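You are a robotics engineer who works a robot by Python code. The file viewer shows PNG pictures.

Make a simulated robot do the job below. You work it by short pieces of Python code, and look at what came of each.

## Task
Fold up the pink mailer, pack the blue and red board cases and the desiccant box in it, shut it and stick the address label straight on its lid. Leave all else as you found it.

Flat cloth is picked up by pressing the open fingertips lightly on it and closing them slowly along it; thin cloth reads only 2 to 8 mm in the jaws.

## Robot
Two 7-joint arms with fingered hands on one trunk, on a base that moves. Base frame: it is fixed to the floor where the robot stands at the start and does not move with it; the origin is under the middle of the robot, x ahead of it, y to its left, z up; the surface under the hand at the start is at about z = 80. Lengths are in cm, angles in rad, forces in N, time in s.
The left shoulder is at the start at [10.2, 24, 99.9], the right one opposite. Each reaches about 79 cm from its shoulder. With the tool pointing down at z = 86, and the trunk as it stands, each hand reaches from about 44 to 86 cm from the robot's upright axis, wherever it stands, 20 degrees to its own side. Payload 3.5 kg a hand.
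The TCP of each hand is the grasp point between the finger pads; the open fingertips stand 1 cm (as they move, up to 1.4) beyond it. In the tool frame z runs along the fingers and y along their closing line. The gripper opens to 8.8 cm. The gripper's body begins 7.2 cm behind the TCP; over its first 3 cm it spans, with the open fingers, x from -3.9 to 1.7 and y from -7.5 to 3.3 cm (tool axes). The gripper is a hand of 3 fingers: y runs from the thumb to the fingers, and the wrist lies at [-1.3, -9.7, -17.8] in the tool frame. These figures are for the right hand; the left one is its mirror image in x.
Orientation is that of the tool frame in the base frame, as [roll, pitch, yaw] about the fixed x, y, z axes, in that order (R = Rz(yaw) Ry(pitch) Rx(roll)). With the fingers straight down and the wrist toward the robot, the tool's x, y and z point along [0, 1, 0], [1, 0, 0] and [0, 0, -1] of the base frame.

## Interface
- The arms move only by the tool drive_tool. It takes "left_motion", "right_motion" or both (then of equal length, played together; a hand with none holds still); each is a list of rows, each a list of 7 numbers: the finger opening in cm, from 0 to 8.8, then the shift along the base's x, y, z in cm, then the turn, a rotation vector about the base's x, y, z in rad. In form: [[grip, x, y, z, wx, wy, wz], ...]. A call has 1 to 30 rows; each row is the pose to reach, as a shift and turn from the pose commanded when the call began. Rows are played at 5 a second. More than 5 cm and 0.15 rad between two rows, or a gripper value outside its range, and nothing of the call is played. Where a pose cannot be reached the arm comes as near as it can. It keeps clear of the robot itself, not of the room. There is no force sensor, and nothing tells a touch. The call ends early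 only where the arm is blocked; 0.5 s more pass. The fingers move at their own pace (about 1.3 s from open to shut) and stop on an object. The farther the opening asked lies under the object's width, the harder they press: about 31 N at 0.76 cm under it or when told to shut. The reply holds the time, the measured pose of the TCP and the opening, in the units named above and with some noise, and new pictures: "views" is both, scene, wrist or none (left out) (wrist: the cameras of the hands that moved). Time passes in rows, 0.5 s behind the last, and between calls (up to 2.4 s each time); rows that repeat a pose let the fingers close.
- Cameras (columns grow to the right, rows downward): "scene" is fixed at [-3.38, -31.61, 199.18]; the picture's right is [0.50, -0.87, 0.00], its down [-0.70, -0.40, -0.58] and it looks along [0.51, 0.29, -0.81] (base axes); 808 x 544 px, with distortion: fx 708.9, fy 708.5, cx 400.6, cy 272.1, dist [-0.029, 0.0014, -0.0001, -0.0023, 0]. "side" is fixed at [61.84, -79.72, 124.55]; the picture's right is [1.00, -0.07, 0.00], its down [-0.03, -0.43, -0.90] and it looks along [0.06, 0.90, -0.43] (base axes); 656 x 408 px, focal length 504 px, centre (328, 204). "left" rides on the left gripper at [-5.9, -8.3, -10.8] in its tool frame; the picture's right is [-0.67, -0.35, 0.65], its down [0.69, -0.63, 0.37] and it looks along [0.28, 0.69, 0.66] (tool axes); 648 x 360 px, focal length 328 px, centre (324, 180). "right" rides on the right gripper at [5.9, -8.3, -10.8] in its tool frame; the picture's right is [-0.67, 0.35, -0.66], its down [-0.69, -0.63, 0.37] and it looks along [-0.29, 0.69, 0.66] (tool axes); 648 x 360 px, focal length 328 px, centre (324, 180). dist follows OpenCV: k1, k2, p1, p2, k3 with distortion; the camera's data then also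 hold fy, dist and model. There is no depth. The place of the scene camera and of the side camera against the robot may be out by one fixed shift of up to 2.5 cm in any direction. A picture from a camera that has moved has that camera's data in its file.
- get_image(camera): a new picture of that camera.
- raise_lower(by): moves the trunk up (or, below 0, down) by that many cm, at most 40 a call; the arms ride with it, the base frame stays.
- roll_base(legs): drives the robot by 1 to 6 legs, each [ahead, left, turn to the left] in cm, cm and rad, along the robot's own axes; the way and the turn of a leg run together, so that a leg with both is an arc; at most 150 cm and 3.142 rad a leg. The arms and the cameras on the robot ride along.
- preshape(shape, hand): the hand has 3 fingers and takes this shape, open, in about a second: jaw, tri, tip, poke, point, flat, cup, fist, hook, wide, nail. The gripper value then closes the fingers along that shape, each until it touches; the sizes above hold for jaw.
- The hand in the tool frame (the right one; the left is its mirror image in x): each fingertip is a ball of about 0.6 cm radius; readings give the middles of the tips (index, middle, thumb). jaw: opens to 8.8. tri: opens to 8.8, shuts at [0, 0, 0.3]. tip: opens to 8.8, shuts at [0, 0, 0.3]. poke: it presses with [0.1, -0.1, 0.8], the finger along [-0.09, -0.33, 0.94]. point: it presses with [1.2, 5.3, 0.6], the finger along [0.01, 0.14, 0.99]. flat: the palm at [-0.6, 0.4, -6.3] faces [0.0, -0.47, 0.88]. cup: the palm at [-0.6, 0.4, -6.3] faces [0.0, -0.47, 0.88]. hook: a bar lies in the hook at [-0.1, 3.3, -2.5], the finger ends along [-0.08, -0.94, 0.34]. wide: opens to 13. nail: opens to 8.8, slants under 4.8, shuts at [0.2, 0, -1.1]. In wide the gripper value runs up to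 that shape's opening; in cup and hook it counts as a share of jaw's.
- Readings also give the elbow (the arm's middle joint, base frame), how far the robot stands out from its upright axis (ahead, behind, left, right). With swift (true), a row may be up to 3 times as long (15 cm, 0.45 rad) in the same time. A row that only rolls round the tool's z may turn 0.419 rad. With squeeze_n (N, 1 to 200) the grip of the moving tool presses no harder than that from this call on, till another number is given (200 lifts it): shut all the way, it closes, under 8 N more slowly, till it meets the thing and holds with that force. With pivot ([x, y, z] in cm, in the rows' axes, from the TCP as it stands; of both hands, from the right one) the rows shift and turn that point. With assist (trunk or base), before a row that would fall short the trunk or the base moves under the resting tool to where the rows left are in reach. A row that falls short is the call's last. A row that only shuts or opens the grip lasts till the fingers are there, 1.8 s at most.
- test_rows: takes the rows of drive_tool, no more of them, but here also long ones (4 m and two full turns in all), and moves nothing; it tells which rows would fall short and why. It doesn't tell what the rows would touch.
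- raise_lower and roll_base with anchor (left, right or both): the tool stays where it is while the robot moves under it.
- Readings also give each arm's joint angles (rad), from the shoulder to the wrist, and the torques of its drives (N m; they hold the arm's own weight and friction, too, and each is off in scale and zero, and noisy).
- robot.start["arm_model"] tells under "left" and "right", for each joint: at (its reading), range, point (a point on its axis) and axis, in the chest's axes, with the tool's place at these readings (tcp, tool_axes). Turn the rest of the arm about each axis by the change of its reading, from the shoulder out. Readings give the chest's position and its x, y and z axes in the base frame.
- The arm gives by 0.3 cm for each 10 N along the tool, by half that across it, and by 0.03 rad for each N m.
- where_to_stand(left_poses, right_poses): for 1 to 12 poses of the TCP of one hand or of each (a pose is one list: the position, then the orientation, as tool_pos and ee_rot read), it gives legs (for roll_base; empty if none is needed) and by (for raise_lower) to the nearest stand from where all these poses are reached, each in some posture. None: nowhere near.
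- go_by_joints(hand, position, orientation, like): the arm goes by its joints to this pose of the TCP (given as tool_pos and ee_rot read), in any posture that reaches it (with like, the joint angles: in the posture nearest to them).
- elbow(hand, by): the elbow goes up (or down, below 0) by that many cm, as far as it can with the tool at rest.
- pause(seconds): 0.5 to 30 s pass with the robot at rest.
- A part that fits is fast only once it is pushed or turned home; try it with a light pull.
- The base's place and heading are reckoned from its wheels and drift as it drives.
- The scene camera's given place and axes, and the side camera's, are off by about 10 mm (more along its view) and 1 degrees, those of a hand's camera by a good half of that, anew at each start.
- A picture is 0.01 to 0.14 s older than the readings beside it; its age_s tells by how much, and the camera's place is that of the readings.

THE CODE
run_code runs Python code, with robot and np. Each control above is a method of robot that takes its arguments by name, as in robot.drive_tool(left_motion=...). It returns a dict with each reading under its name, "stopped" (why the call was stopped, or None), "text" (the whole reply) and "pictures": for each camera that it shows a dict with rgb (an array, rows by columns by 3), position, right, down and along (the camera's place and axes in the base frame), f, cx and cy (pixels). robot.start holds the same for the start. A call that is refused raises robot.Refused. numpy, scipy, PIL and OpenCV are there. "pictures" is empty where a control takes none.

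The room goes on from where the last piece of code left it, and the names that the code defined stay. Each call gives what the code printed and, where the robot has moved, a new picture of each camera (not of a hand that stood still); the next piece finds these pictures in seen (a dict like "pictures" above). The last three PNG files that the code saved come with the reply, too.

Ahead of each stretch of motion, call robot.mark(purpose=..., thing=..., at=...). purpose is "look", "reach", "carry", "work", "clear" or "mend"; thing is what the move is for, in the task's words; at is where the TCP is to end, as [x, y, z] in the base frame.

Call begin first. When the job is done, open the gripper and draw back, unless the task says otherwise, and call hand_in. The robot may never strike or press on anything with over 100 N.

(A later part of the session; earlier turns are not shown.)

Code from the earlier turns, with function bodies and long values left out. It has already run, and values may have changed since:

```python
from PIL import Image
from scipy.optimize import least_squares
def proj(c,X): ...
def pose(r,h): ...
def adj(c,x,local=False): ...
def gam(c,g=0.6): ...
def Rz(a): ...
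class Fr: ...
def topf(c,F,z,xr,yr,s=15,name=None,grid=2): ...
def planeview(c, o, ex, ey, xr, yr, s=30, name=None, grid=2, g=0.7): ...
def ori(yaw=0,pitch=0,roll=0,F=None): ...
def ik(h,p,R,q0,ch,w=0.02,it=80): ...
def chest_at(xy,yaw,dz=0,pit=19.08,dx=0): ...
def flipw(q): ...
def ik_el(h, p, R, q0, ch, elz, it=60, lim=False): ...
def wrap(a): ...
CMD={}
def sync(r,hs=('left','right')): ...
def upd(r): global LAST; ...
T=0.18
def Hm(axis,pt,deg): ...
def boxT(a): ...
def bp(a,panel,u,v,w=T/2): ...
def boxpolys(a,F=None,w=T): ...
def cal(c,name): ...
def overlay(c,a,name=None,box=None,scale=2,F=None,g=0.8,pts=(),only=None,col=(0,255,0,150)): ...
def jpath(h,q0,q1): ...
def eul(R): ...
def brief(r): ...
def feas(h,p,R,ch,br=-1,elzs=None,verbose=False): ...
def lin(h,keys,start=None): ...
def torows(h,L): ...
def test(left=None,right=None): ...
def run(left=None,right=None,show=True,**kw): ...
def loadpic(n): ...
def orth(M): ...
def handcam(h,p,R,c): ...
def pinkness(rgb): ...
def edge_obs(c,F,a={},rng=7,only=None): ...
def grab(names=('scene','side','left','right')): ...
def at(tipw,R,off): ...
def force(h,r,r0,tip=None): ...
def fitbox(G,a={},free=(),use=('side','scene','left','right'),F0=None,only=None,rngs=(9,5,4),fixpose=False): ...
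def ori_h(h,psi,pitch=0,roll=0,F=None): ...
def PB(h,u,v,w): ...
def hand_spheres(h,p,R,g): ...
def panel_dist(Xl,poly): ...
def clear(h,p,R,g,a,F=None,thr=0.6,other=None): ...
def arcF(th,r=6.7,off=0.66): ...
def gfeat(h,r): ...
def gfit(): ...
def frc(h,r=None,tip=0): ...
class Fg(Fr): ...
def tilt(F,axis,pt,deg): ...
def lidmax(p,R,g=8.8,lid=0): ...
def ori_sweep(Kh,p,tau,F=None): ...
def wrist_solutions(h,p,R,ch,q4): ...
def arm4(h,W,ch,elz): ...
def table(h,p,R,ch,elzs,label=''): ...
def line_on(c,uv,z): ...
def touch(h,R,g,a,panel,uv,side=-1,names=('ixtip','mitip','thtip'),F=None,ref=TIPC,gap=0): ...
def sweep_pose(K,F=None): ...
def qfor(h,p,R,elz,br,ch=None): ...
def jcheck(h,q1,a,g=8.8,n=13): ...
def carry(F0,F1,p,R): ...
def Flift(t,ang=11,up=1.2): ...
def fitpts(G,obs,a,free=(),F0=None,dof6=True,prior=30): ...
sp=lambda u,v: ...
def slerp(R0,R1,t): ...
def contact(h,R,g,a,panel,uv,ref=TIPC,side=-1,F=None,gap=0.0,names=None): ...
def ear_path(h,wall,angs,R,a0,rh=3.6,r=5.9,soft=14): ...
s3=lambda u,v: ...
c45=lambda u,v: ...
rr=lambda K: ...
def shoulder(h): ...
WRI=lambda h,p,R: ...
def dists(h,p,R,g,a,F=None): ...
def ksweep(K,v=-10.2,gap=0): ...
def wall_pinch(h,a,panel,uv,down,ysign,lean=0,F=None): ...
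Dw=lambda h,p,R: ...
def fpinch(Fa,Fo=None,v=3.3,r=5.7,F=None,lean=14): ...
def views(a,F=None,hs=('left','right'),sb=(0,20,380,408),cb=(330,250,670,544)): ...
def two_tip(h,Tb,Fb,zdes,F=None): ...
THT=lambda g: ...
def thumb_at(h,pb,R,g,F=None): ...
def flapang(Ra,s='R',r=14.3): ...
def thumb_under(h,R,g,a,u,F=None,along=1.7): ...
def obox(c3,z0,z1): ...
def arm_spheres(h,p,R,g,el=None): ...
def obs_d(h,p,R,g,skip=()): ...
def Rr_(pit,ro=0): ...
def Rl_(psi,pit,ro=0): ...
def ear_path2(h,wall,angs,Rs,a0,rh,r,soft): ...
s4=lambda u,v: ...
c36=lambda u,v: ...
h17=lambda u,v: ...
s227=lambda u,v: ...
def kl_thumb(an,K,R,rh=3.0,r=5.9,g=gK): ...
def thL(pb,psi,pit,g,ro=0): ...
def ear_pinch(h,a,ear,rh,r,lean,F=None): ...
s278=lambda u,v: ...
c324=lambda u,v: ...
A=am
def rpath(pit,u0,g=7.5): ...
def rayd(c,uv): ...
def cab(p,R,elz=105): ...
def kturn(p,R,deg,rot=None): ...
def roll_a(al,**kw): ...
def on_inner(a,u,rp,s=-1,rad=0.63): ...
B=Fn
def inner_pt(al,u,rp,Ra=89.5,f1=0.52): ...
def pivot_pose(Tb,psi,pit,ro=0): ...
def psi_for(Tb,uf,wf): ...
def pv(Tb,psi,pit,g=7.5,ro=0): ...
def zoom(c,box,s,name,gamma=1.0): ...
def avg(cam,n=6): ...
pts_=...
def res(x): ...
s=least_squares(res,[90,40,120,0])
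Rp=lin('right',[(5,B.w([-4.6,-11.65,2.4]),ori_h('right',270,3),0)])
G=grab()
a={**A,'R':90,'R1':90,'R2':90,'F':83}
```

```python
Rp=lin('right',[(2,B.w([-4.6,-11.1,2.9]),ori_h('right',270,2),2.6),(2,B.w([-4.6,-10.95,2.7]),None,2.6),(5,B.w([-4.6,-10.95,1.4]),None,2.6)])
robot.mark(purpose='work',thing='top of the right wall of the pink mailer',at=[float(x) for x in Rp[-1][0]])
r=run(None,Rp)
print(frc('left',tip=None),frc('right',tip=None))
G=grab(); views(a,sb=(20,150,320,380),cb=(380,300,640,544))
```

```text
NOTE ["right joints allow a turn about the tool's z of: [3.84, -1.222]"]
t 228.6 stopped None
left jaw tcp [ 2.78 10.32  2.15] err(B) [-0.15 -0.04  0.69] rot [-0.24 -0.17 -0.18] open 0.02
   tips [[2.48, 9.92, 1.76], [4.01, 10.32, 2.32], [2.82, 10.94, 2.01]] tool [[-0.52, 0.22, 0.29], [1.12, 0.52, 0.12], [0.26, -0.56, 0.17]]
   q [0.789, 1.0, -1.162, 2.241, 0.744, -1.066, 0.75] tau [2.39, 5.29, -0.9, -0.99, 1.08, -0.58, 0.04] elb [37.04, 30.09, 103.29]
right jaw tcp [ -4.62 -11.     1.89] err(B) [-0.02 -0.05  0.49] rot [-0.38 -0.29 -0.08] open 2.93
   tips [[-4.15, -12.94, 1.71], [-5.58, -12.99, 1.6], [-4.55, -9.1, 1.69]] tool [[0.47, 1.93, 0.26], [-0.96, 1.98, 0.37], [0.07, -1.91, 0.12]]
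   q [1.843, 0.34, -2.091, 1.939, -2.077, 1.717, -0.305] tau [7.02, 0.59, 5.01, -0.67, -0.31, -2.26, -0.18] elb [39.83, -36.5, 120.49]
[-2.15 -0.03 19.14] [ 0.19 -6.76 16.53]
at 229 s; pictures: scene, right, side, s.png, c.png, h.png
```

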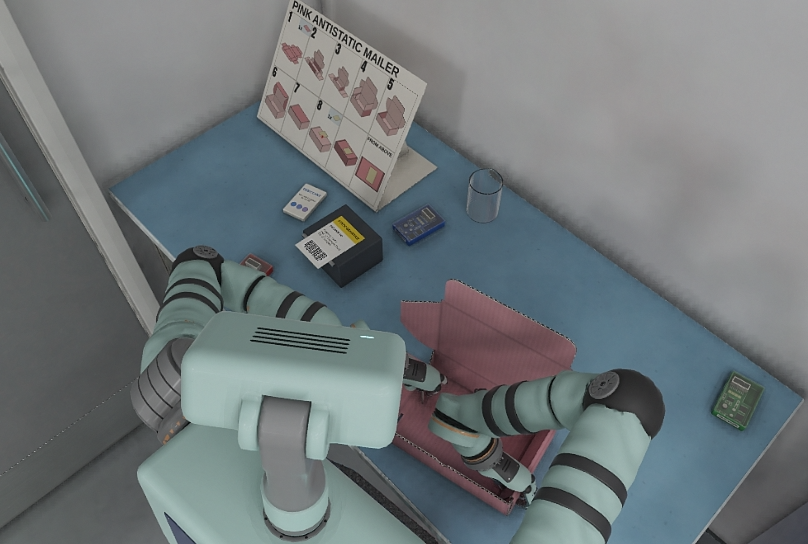

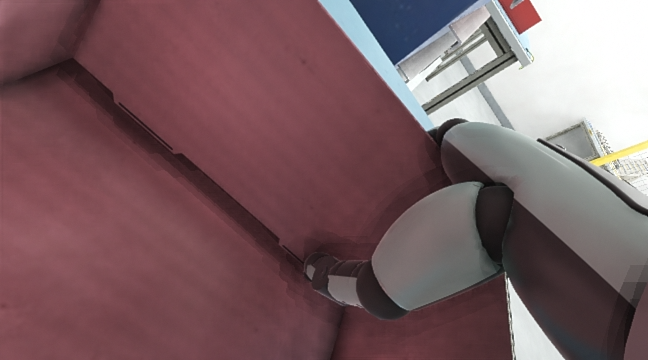

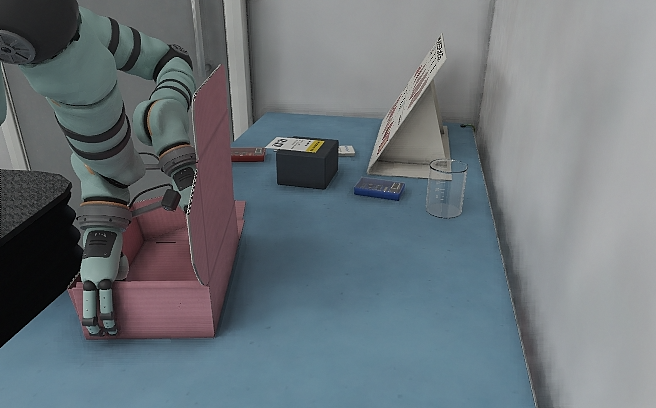

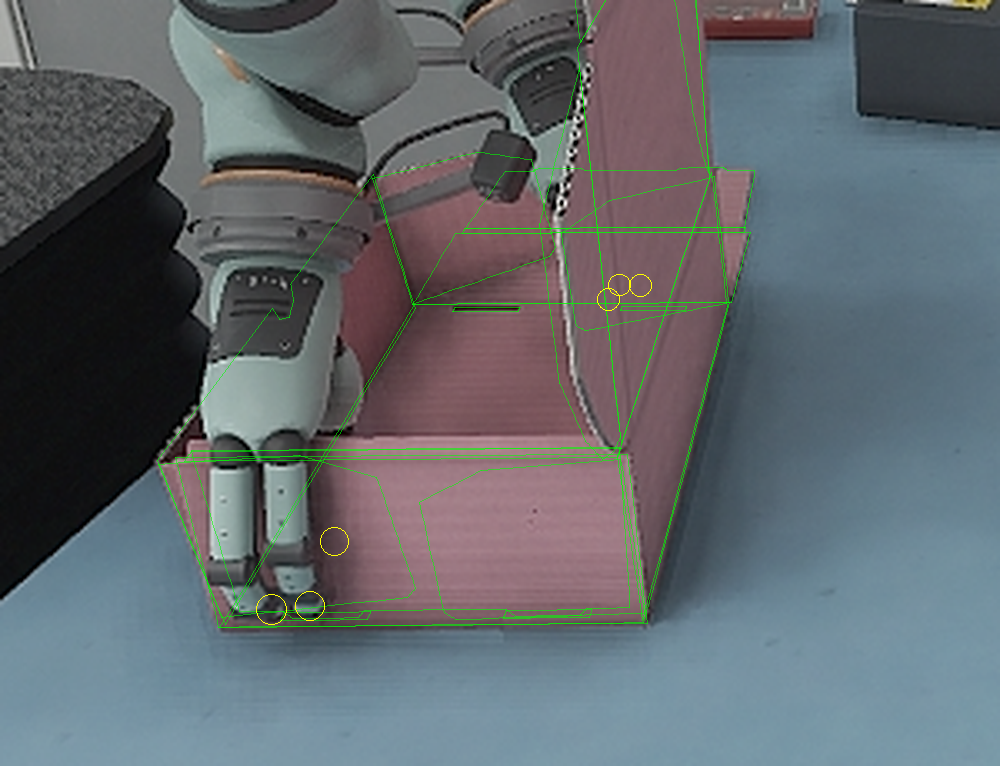

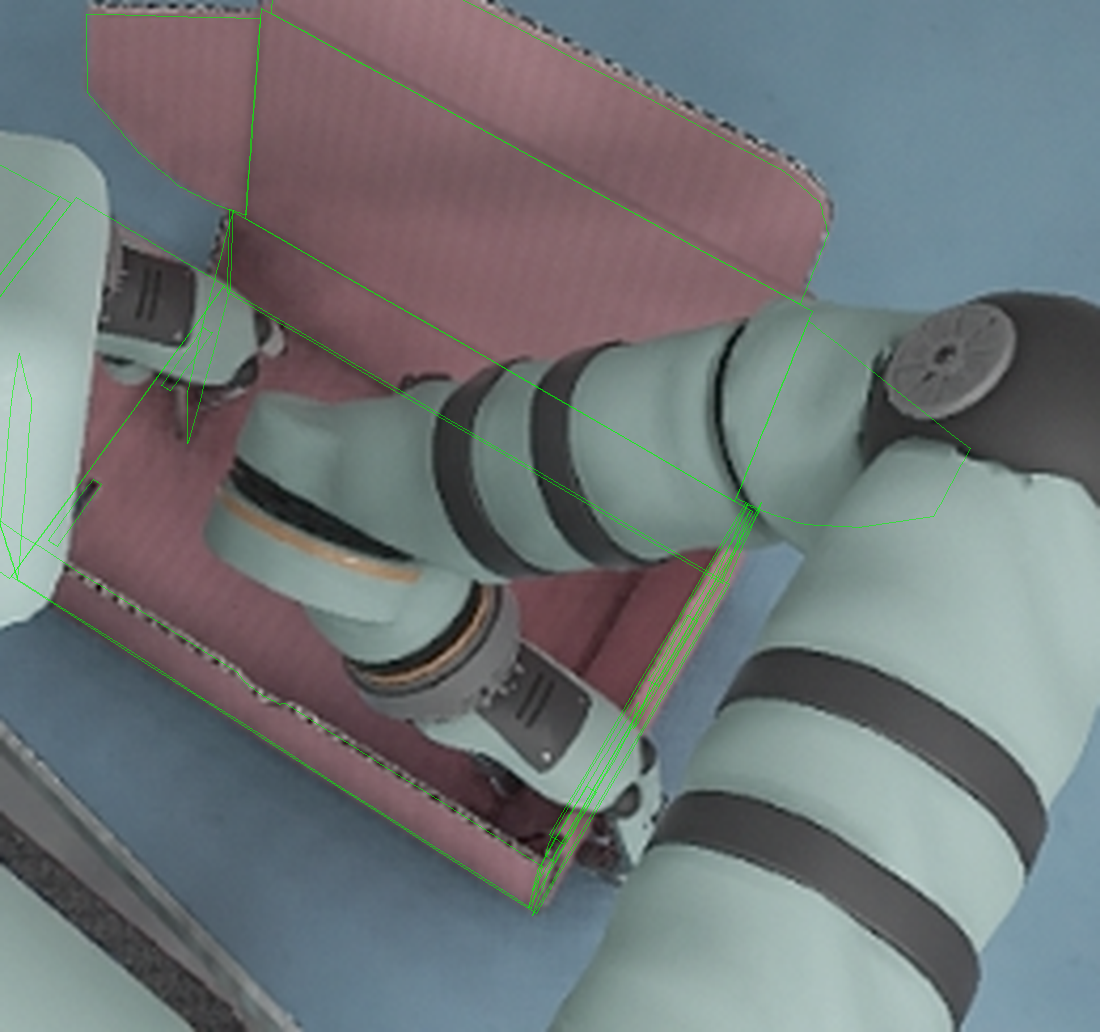

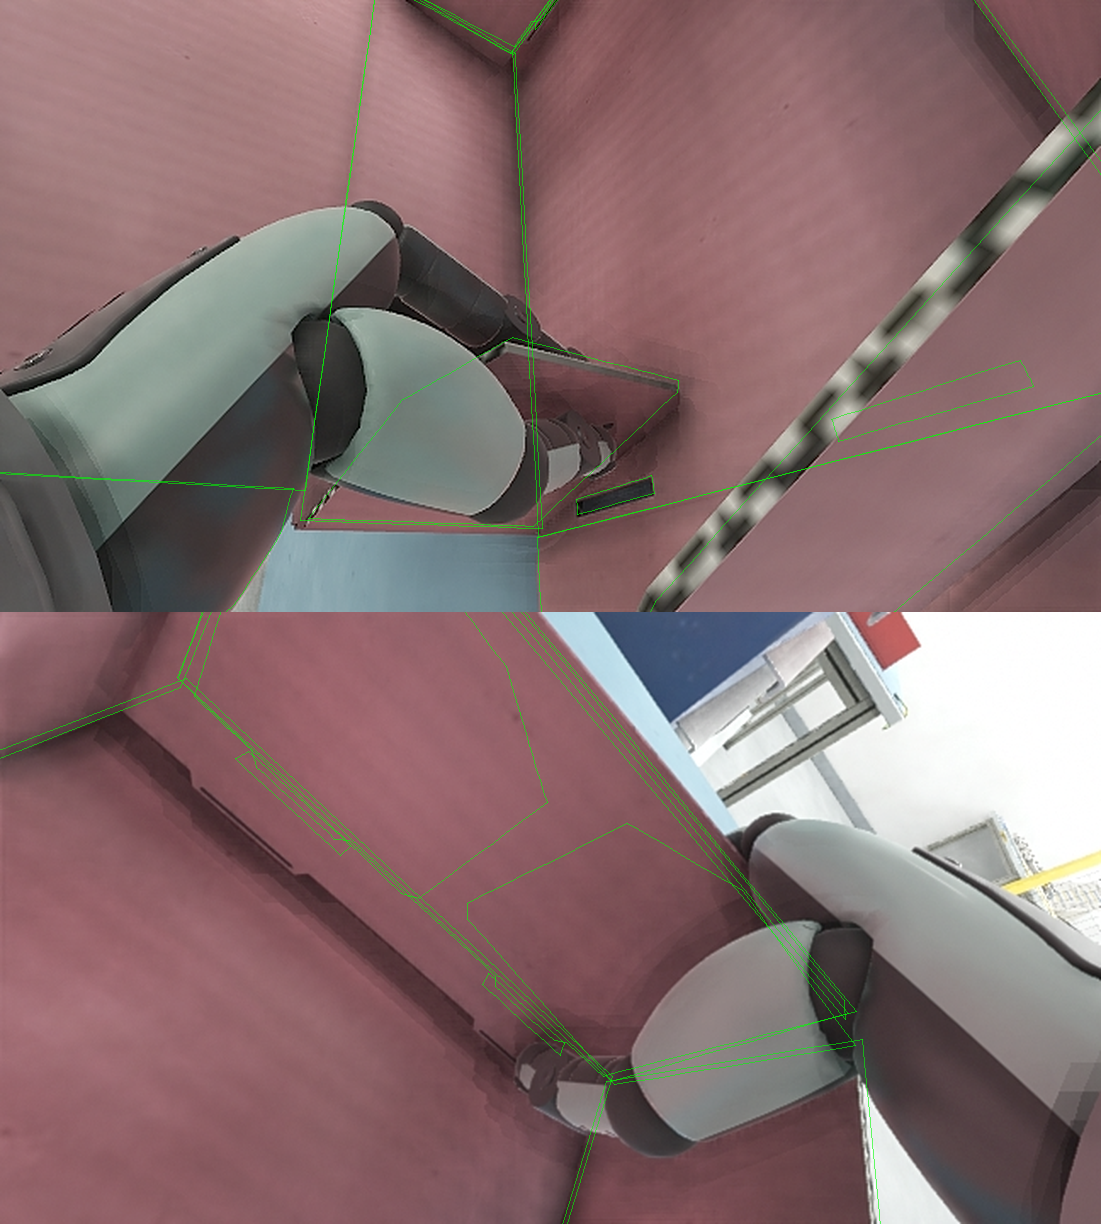

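```python
Rp=lin('right',[(2,B.w([-4.6,-11.0,0.9]),ori_h('right',270,3),2.6),(1,B.w([-4.6,-11.05,0.85]),ori_h('right',270,3.5),0),(9,B.w([-4.6,-11.75,0.8]),ori_h('right',270,8),0)])
robot.mark(purpose='work',thing='right inner wall of the pink mailer',at=[float(x) for x in Rp[-1][0]])
r=run(None,Rp)
print(frc('left',tip=None),frc('right',tip=None))
G=grab(); views(a,sb=(20,150,320,380),cb=(380,300,640,544))
```

```text
NOTE ["right joints allow a turn about the tool's z of: [3.665, -1.396]"]
t 231.7 stopped None
left jaw tcp [ 2.75 10.3   2.01] err(B) [-0.17 -0.06  0.55] rot [-0.39 -0.37 -0.18] open 0.02
   tips [[2.46, 9.89, 1.62], [4.05, 10.34, 2.09], [2.79, 10.92, 1.87]] tool [[-0.52, 0.22, 0.29], [1.17, 0.51, 0.23], [0.26, -0.56, 0.17]]
   q [0.789, 1.0, -1.162, 2.239, 0.744, -1.065, 0.749] tau [2.16, 5.25, -0.65, -1.09, 0.98, -0.85, 0.06] elb [37.26, 30.38, 103.32]
right jaw tcp [ -4.49 -11.49   1.59] err(B) [0.11 0.26 0.79] rot [-1.03 -0.4   0.21] open 1.5
   tips [[-4.31, -12.81, 1.59], [-5.48, -12.96, 1.51], [-4.42, -11.36, 1.71]] tool [[0.18, 1.3, 0.21], [-0.99, 1.43, 0.3], [0.07, -0.11, -0.14]]
   q [1.854, 0.255, -2.138, 1.871, -2.051, 1.785, -0.34] tau [4.38, 1.91, 2.96, -0.87, -0.18, -2.56, -0.31] elb [40.06, -34.4, 120.29]
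[-2.46 -1.13 18.82] [ 0.57 -2.13 24.38]
at 232 s; pictures: scene, right, side, s.png, c.png, h.png
```

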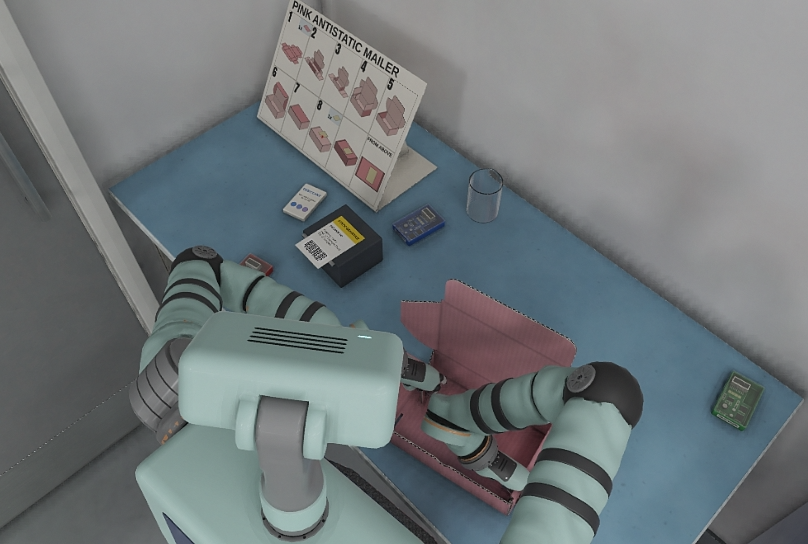

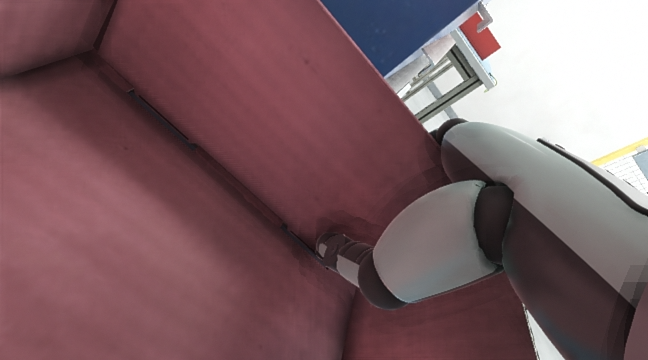

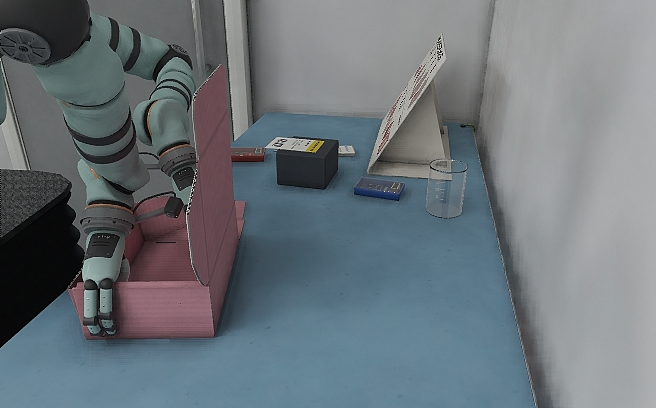

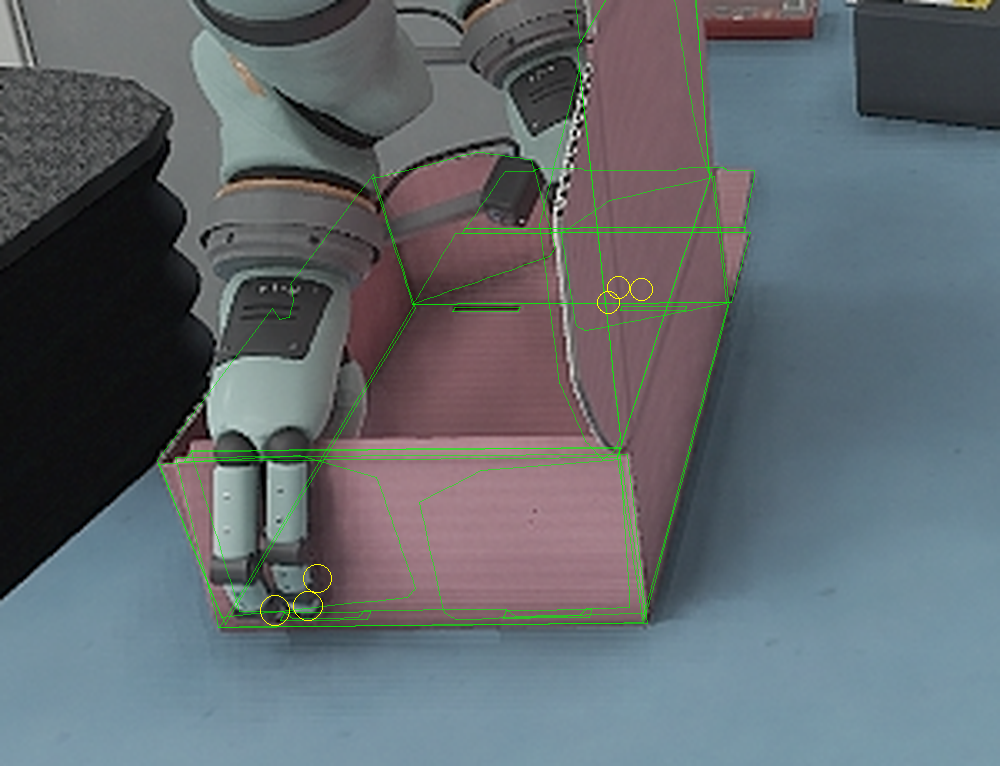

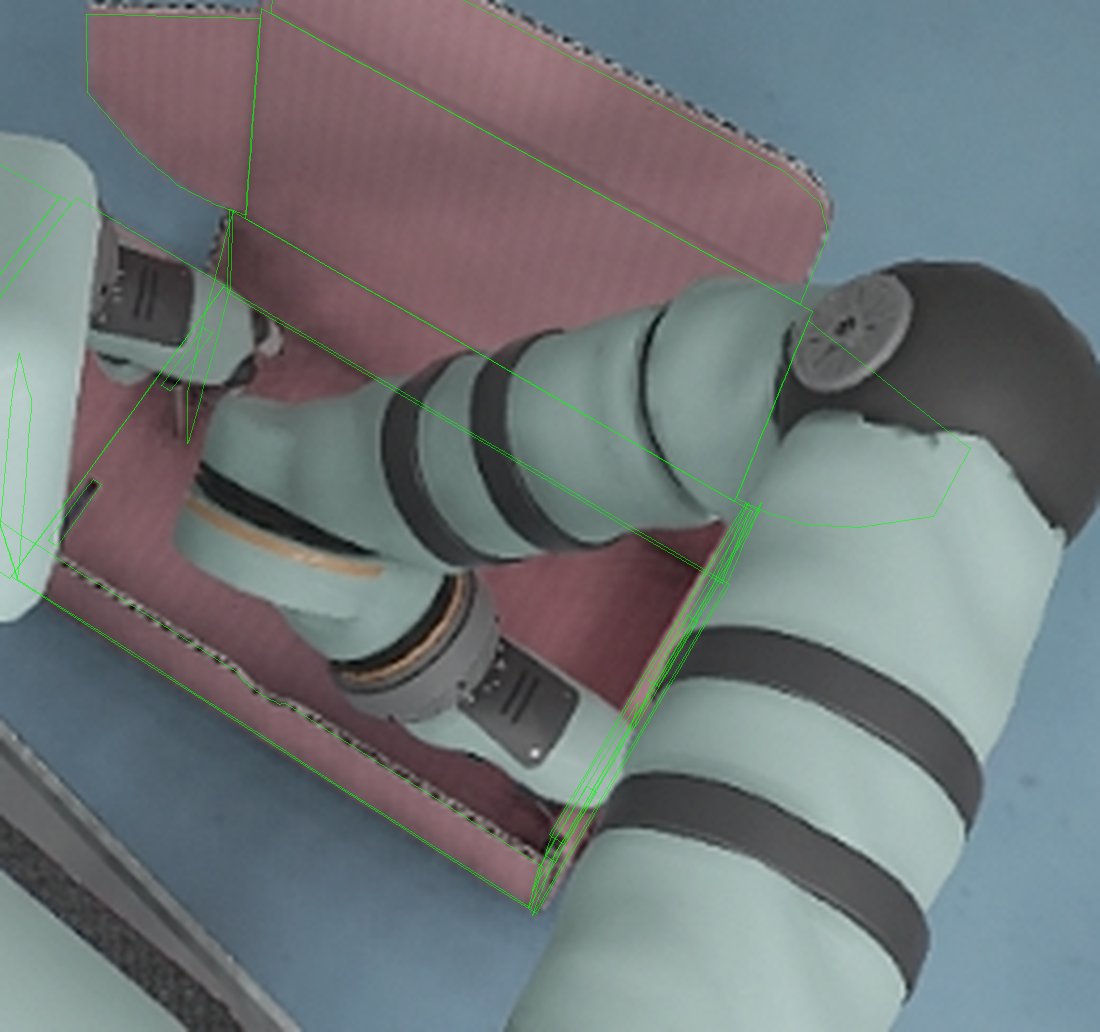

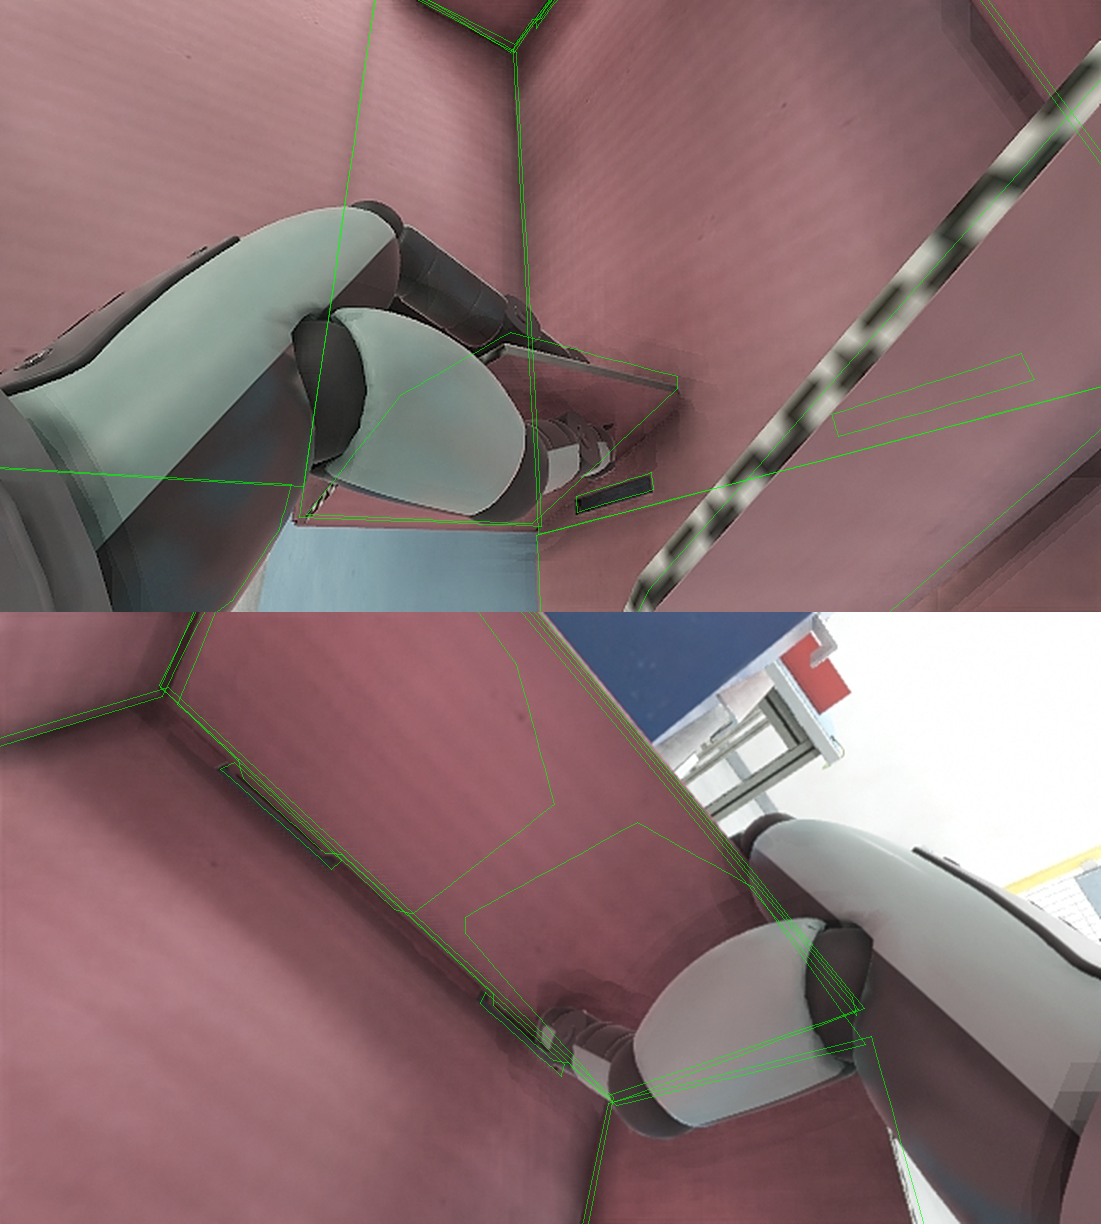

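```python
print(r['text']); print([k for k in r.keys()])
G={k:avg(k) for k in('side','scene','right','left')}
zoom(G['right'],(60,20,260,200),7,'h.png',0.5); zoom(G['right'],(240,180,400,320),8,'c.png',0.5); zoom(G['left'],(230,0,380,80),8,'s.png',0.6)
```

```text
time_s: 231.7
left_tool_pos: [47.19, -6.94, 82.12]
left_ee_rot: [3.076, -0.232, 0.388]
left_opening: 0.02
left_shape: jaw
left_fingertips: [[-0.52, 0.22, 0.29], [1.17, 0.51, 0.23], [0.26, -0.56, 0.17]]
left_joint angles: [0.789, 1.0, -1.162, 2.239, 0.744, -1.065, 0.749]
left_joint torques: [2.16, 5.25, -0.65, -1.09, 0.98, -0.85, 0.06]
left_elbow: [37.26, 30.38, 103.32]
right_tool_pos: [38.7, -28.28, 81.7]
right_ee_rot: [2.984, -0.007, -0.054]
right_opening: 1.5
right_shape: jaw
right_fingertips: [[0.18, 1.3, 0.21], [-0.99, 1.43, 0.3], [0.07, -0.11, -0.14]]
right_joint angles: [1.854, 0.255, -2.138, 1.871, -2.051, 1.785, -0.34]
right_joint torques: [4.38, 1.91, 2.96, -0.87, -0.18, -2.56, -0.31]
right_elbow: [40.06, -34.4, 120.29]
right joints allow a turn about the tool's z of: [3.665, -1.396]
trunk travel left (down, up): [-24.0, 21.5]
robot x, y, heading: [7.39, -10.86, -0.168]
stands out: [42.8, 25.9, 51.8, 30.3]
chest position: [7.67, -10.66, 116.4]
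chest axes: [[0.9788, -0.165, -0.1215], [0.166, 0.9861, -0.0013], [0.12, -0.0189, 0.9926]]
['stopped', 'text', 'time_s', 'left_tool_pos', 'left_ee_rot', 'left_opening', 'left_shape', 'left_fingertips', 'left_joint angles', 'left_joint torques', 'left_elbow', 'right_tool_pos', 'right_ee_rot', 'right_opening', 'right_shape', 'right_fingertips', 'right_joint angles', 'right_joint torques', 'right_elbow', "right joints allow a turn about the tool's z of", 'trunk travel left (down, up)', 'robot x, y, heading', 'stands out', 'chest position', 'chest axes', 'pictures']
at 232 s; pictures: h.png, c.png, s.png
```

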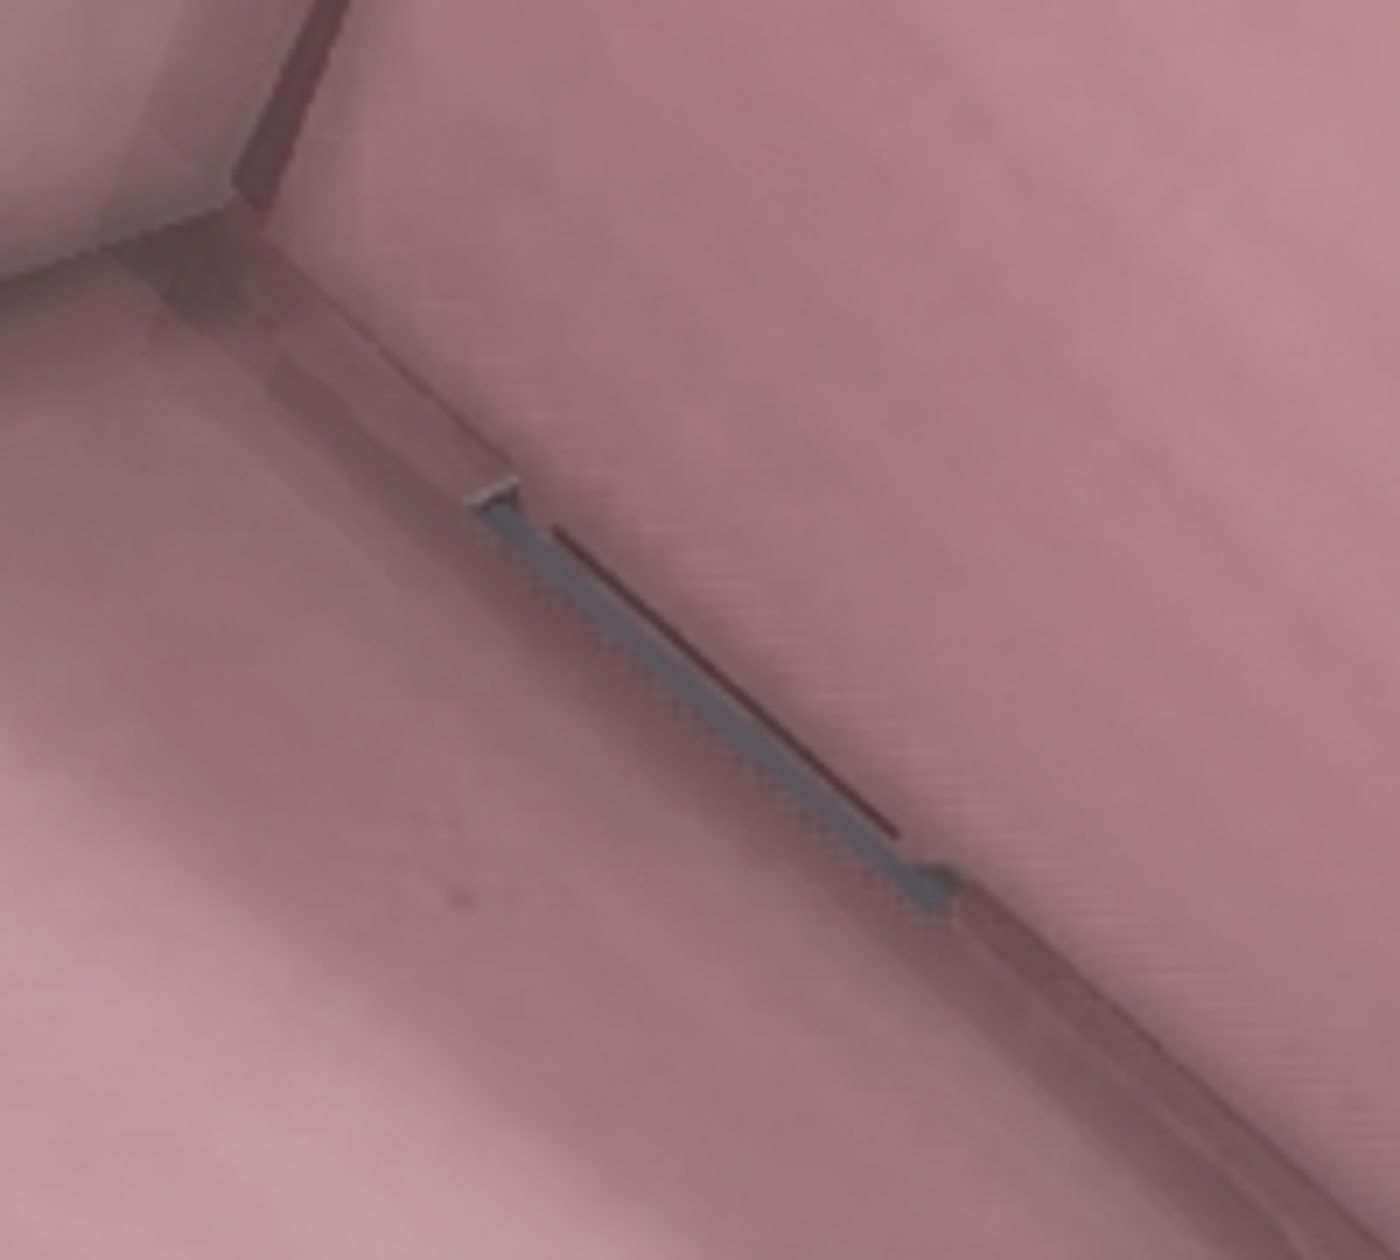

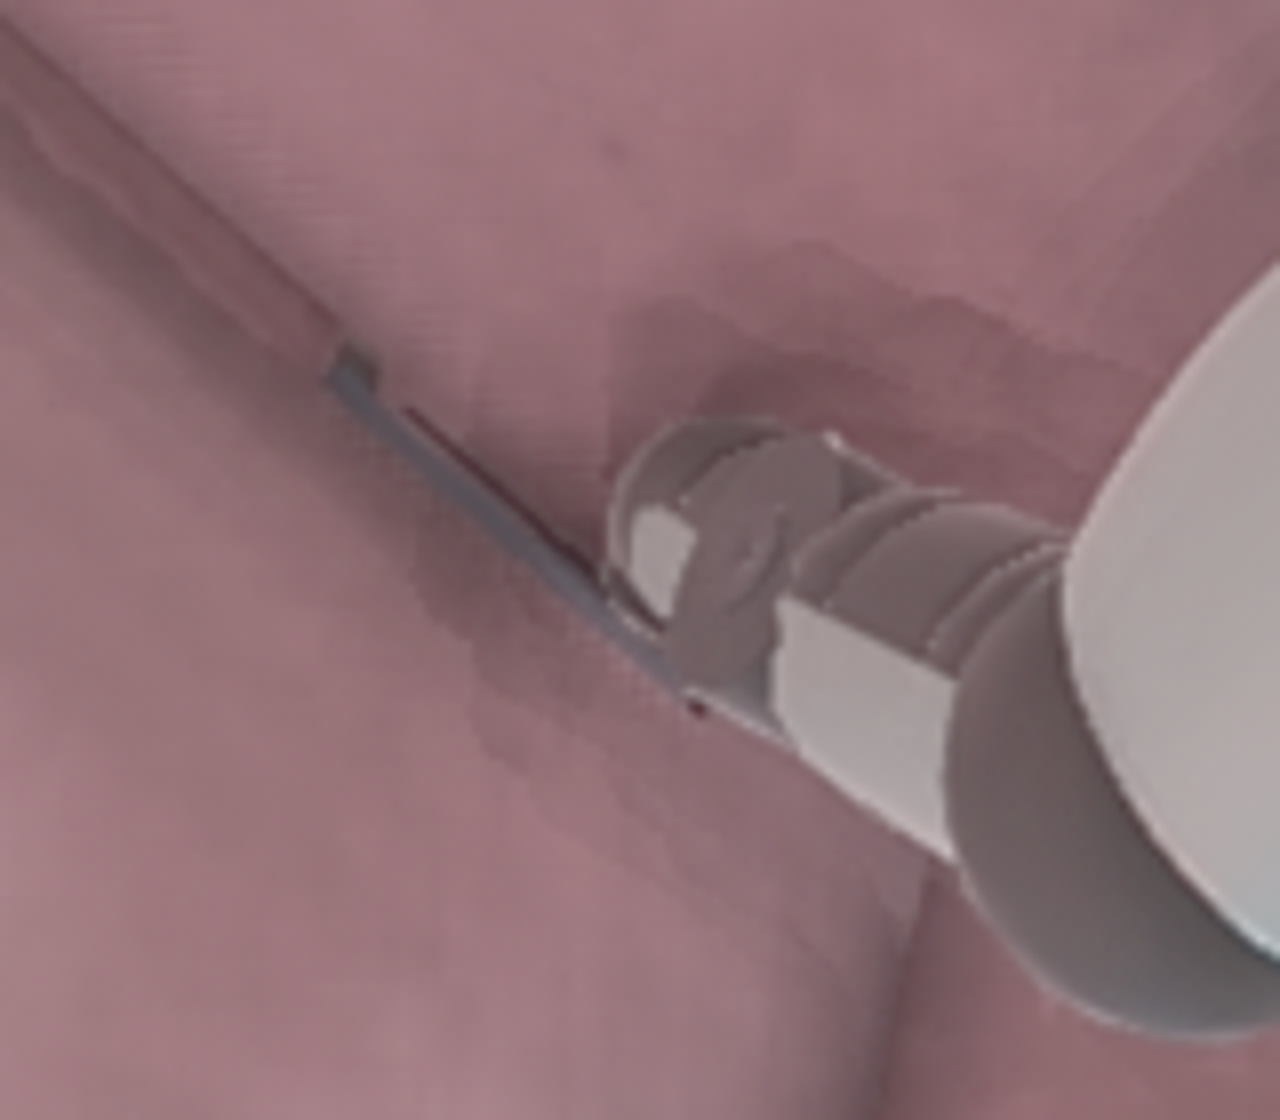

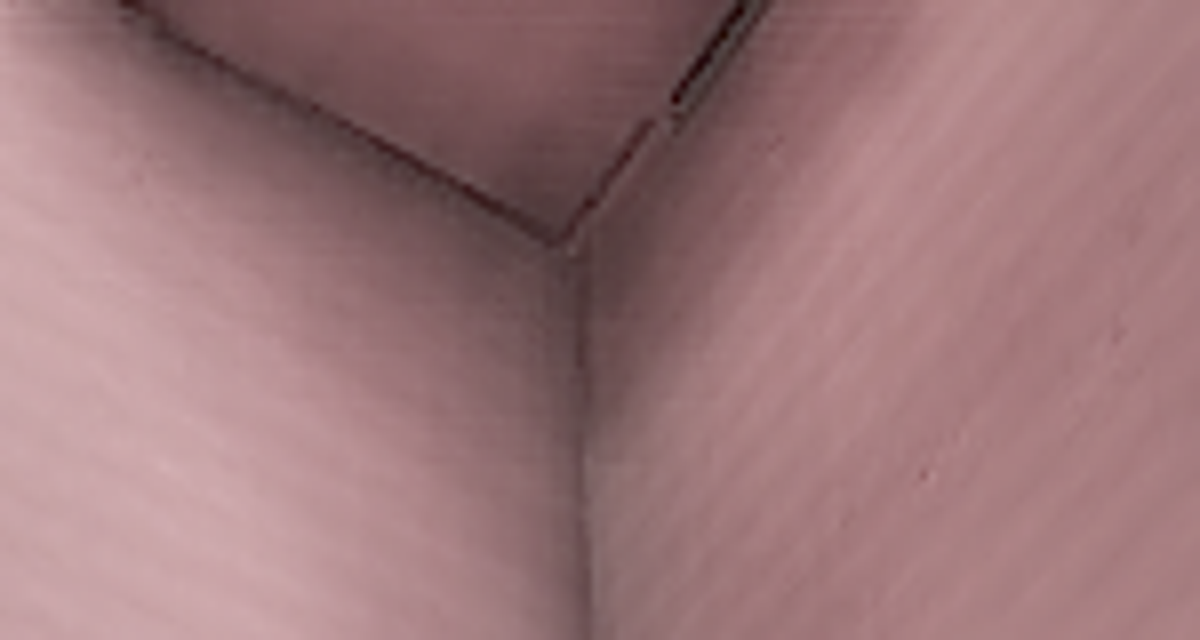

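```python
Gprev=G
Rp=lin('right',[(5,B.w([-4.6,-12.2,0.25]),ori_h('right',270,14),0),(2,None,None,0)])
robot.mark(purpose='work',thing='tabs of the right wall of the pink mailer',at=[float(x) for x in Rp[-1][0]])
r=run(None,Rp)
print(frc('left',tip=None),frc('right',tip=None))
G={k:avg(k) for k in('side','right')}
def tabzoom(c,u,name,s=-1,half=3.2,F=None):
    F=F or B; P_=np.array([proj(c,F.w([u+d,s*11.7,0.4])) for d in(-half,half)]); m=P_.mean(0); w=max(np.abs(P_[1]-P_[0]).max()/2,40)+8
    return zoom(c,(int(m[0]-w),int(m[1]-w),int(m[0]+w),int(m[1]+w)),max(int(600/w),1),name,0.5)
tabzoom(G['right'],4.25,'h.png'); zoom(G['side'],(55,255,235,345),7,'s.png')
```

```text
NOTE ["right joints allow a turn about the tool's z of: [3.665, -1.396]"]
t 233.1 stopped None
left jaw tcp [ 2.72 10.34  2.01] err(B) [-0.21 -0.02  0.55] rot [-0.34 -0.47 -0.18] open 0.02
   tips [[2.43, 9.93, 1.62], [4.02, 10.37, 2.09], [2.76, 10.96, 1.87]] tool [[-0.52, 0.22, 0.29], [1.17, 0.51, 0.23], [0.26, -0.56, 0.17]]
   q [0.791, 1.002, -1.161, 2.243, 0.745, -1.068, 0.75] tau [2.39, 4.35, -0.93, -0.55, 1.31, -0.46, 0.13] elb [37.26, 30.38, 103.32]
right jaw tcp [ -4.5  -11.89   1.47] err(B) [0.1  0.31 1.22] rot [ 0.9  -0.69 -0.13] open 1.5
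   tips [[-4.34, -12.89, 1.54], [-5.48, -13.0, 1.48], [-4.37, -11.36, 1.53]] tool [[0.16, 0.99, 0.16], [-0.98, 1.09, 0.23], [0.13, -0.5, -0.18]]
   q [1.854, 0.213, -2.155, 1.831, -2.047, 1.845, -0.372] tau [-0.02, 0.19, 1.87, -0.96, -0.73, -3.81, -0.42] elb [40.39, -32.95, 119.72]
[-0.89  0.36 18.86] [-0.72 -0.26 37.02]
at 233 s; pictures: scene, right, side, h.png, s.png
```

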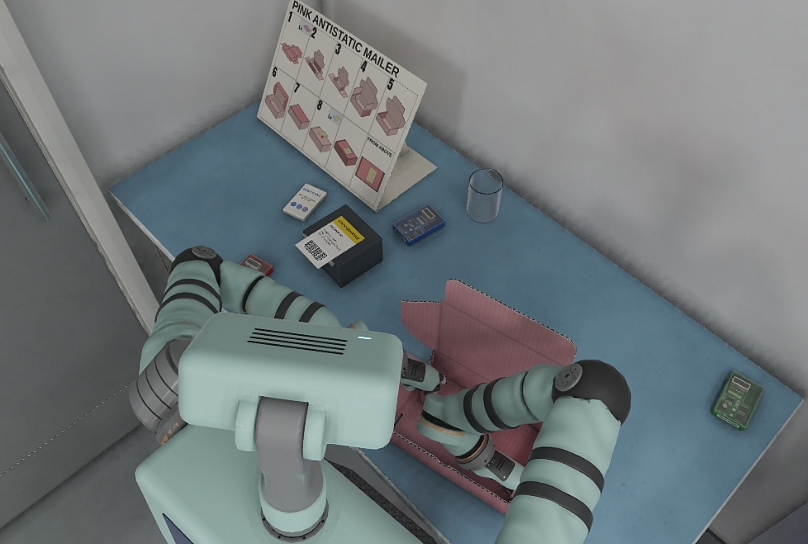

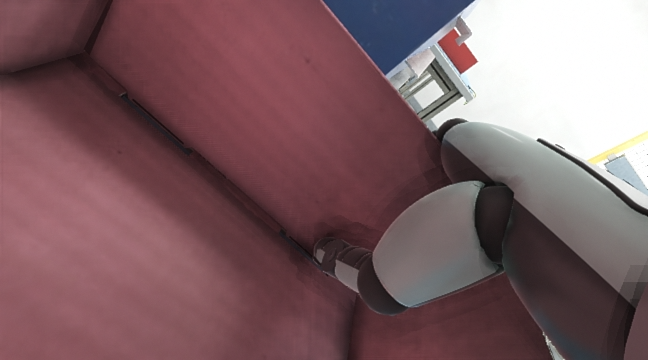

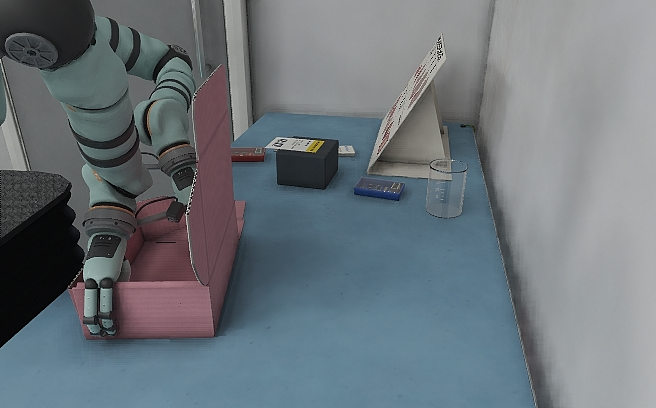

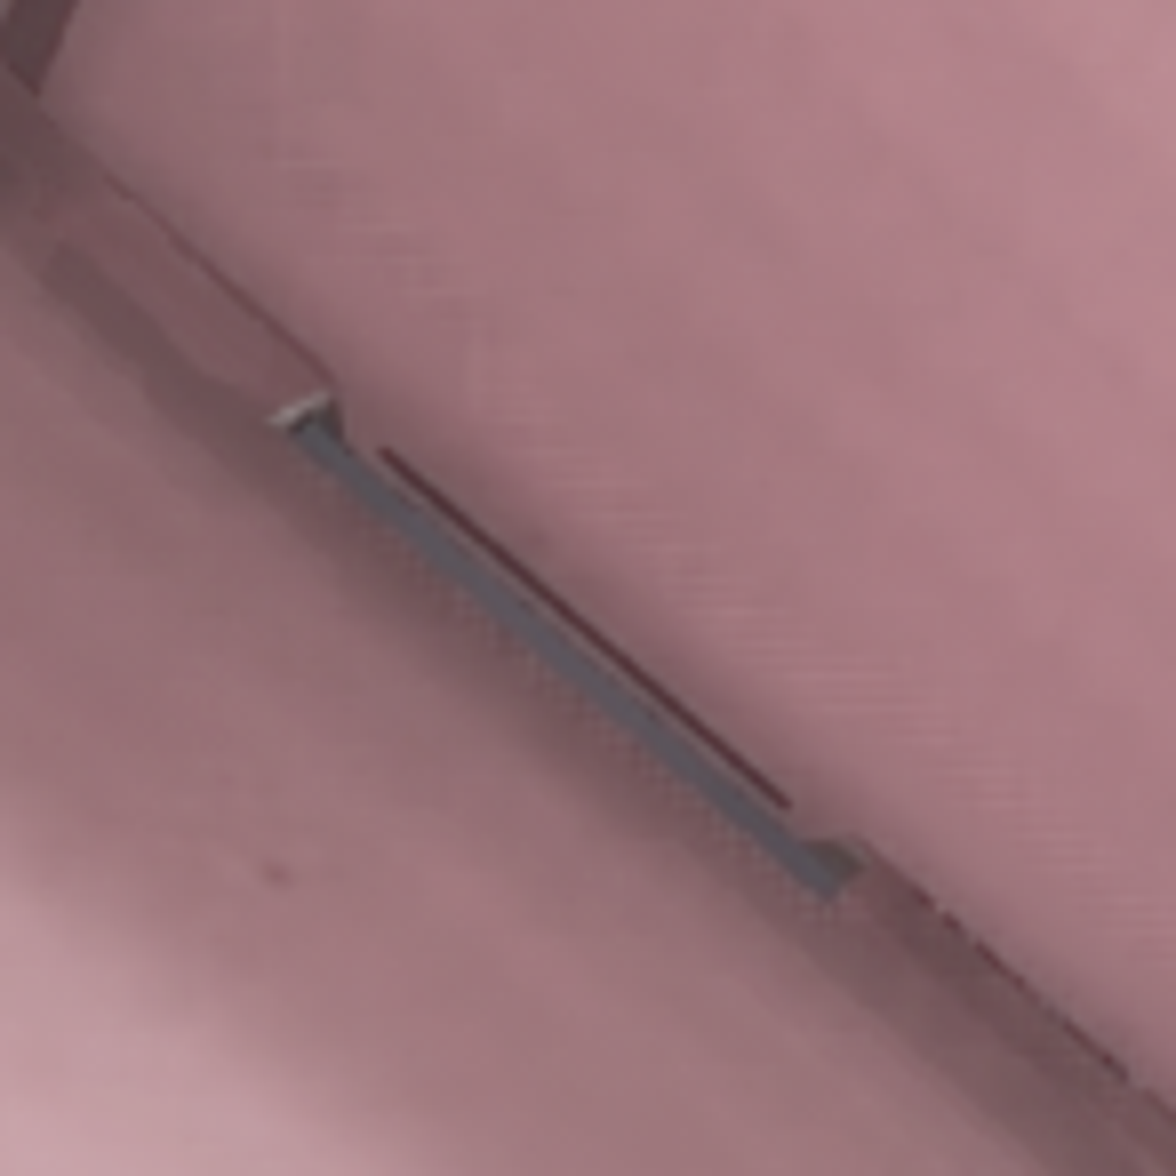

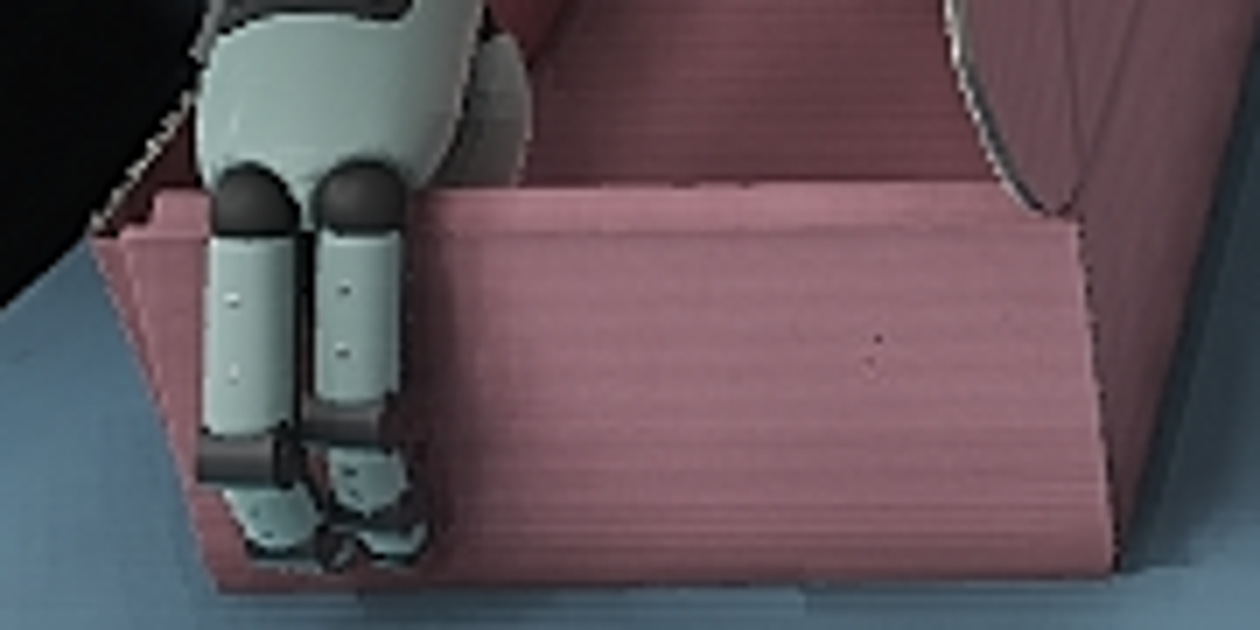

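```python
p0,R0=CMD['right']
Rp=[(p0,R0,2.8),(B.w([-4.6,-11.75,0.8]),ori_h('right',270,10),2.8),(B.w([-4.6,-11.5,1.2]),ori_h('right',270,7),2.8)]
robot.mark(purpose='work',thing='tabs of the right wall of the pink mailer',at=[float(x) for x in Rp[-1][0]])
r=run(None,Rp)
print(frc('left',tip=None),frc('right',tip=None))
G={k:avg(k) for k in('side','right')}
tabzoom(G['right'],4.25,'h.png'); zoom(G['side'],(55,255,235,345),7,'s.png')
```

```text
NOTE ["right joints allow a turn about the tool's z of: [3.84, -1.396]"]
t 235.0 stopped None
left jaw tcp [ 2.77 10.28  2.01] err(B) [-0.16 -0.08  0.55] rot [-0.21 -0.35 -0.02] open 0.02
   tips [[2.47, 9.87, 1.62], [4.06, 10.32, 2.09], [2.8, 10.9, 1.87]] tool [[-0.52, 0.22, 0.29], [1.17, 0.51, 0.23], [0.26, -0.56, 0.17]]
   q [0.791, 1.002, -1.161, 2.243, 0.745, -1.068, 0.752] tau [2.47, 5.04, -0.28, -1.26, 0.78, -0.64, -0.07] elb [37.26, 30.38, 103.32]
right jaw tcp [ -4.44 -11.26   1.71] err(B) [0.16 0.24 0.51] rot [-0.25 -0.69 -0.08] open 2.66
   tips [[-4.0, -13.3, 1.69], [-5.33, -13.06, 1.71], [-4.38, -9.82, 1.37]] tool [[0.44, 2.02, 0.28], [-0.89, 1.79, 0.22], [0.05, -1.47, 0.16]]
   q [1.834, 0.29, -2.103, 1.89, -2.087, 1.803, -0.342] tau [8.38, 3.13, 2.88, -1.34, -0.38, -0.96, -0.15] elb [39.98, -35.04, 119.77]
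[-4.17  0.66 19.4 ] [-1.69  0.22 12.01]
at 236 s; pictures: scene, right, side, h.png, s.png
```

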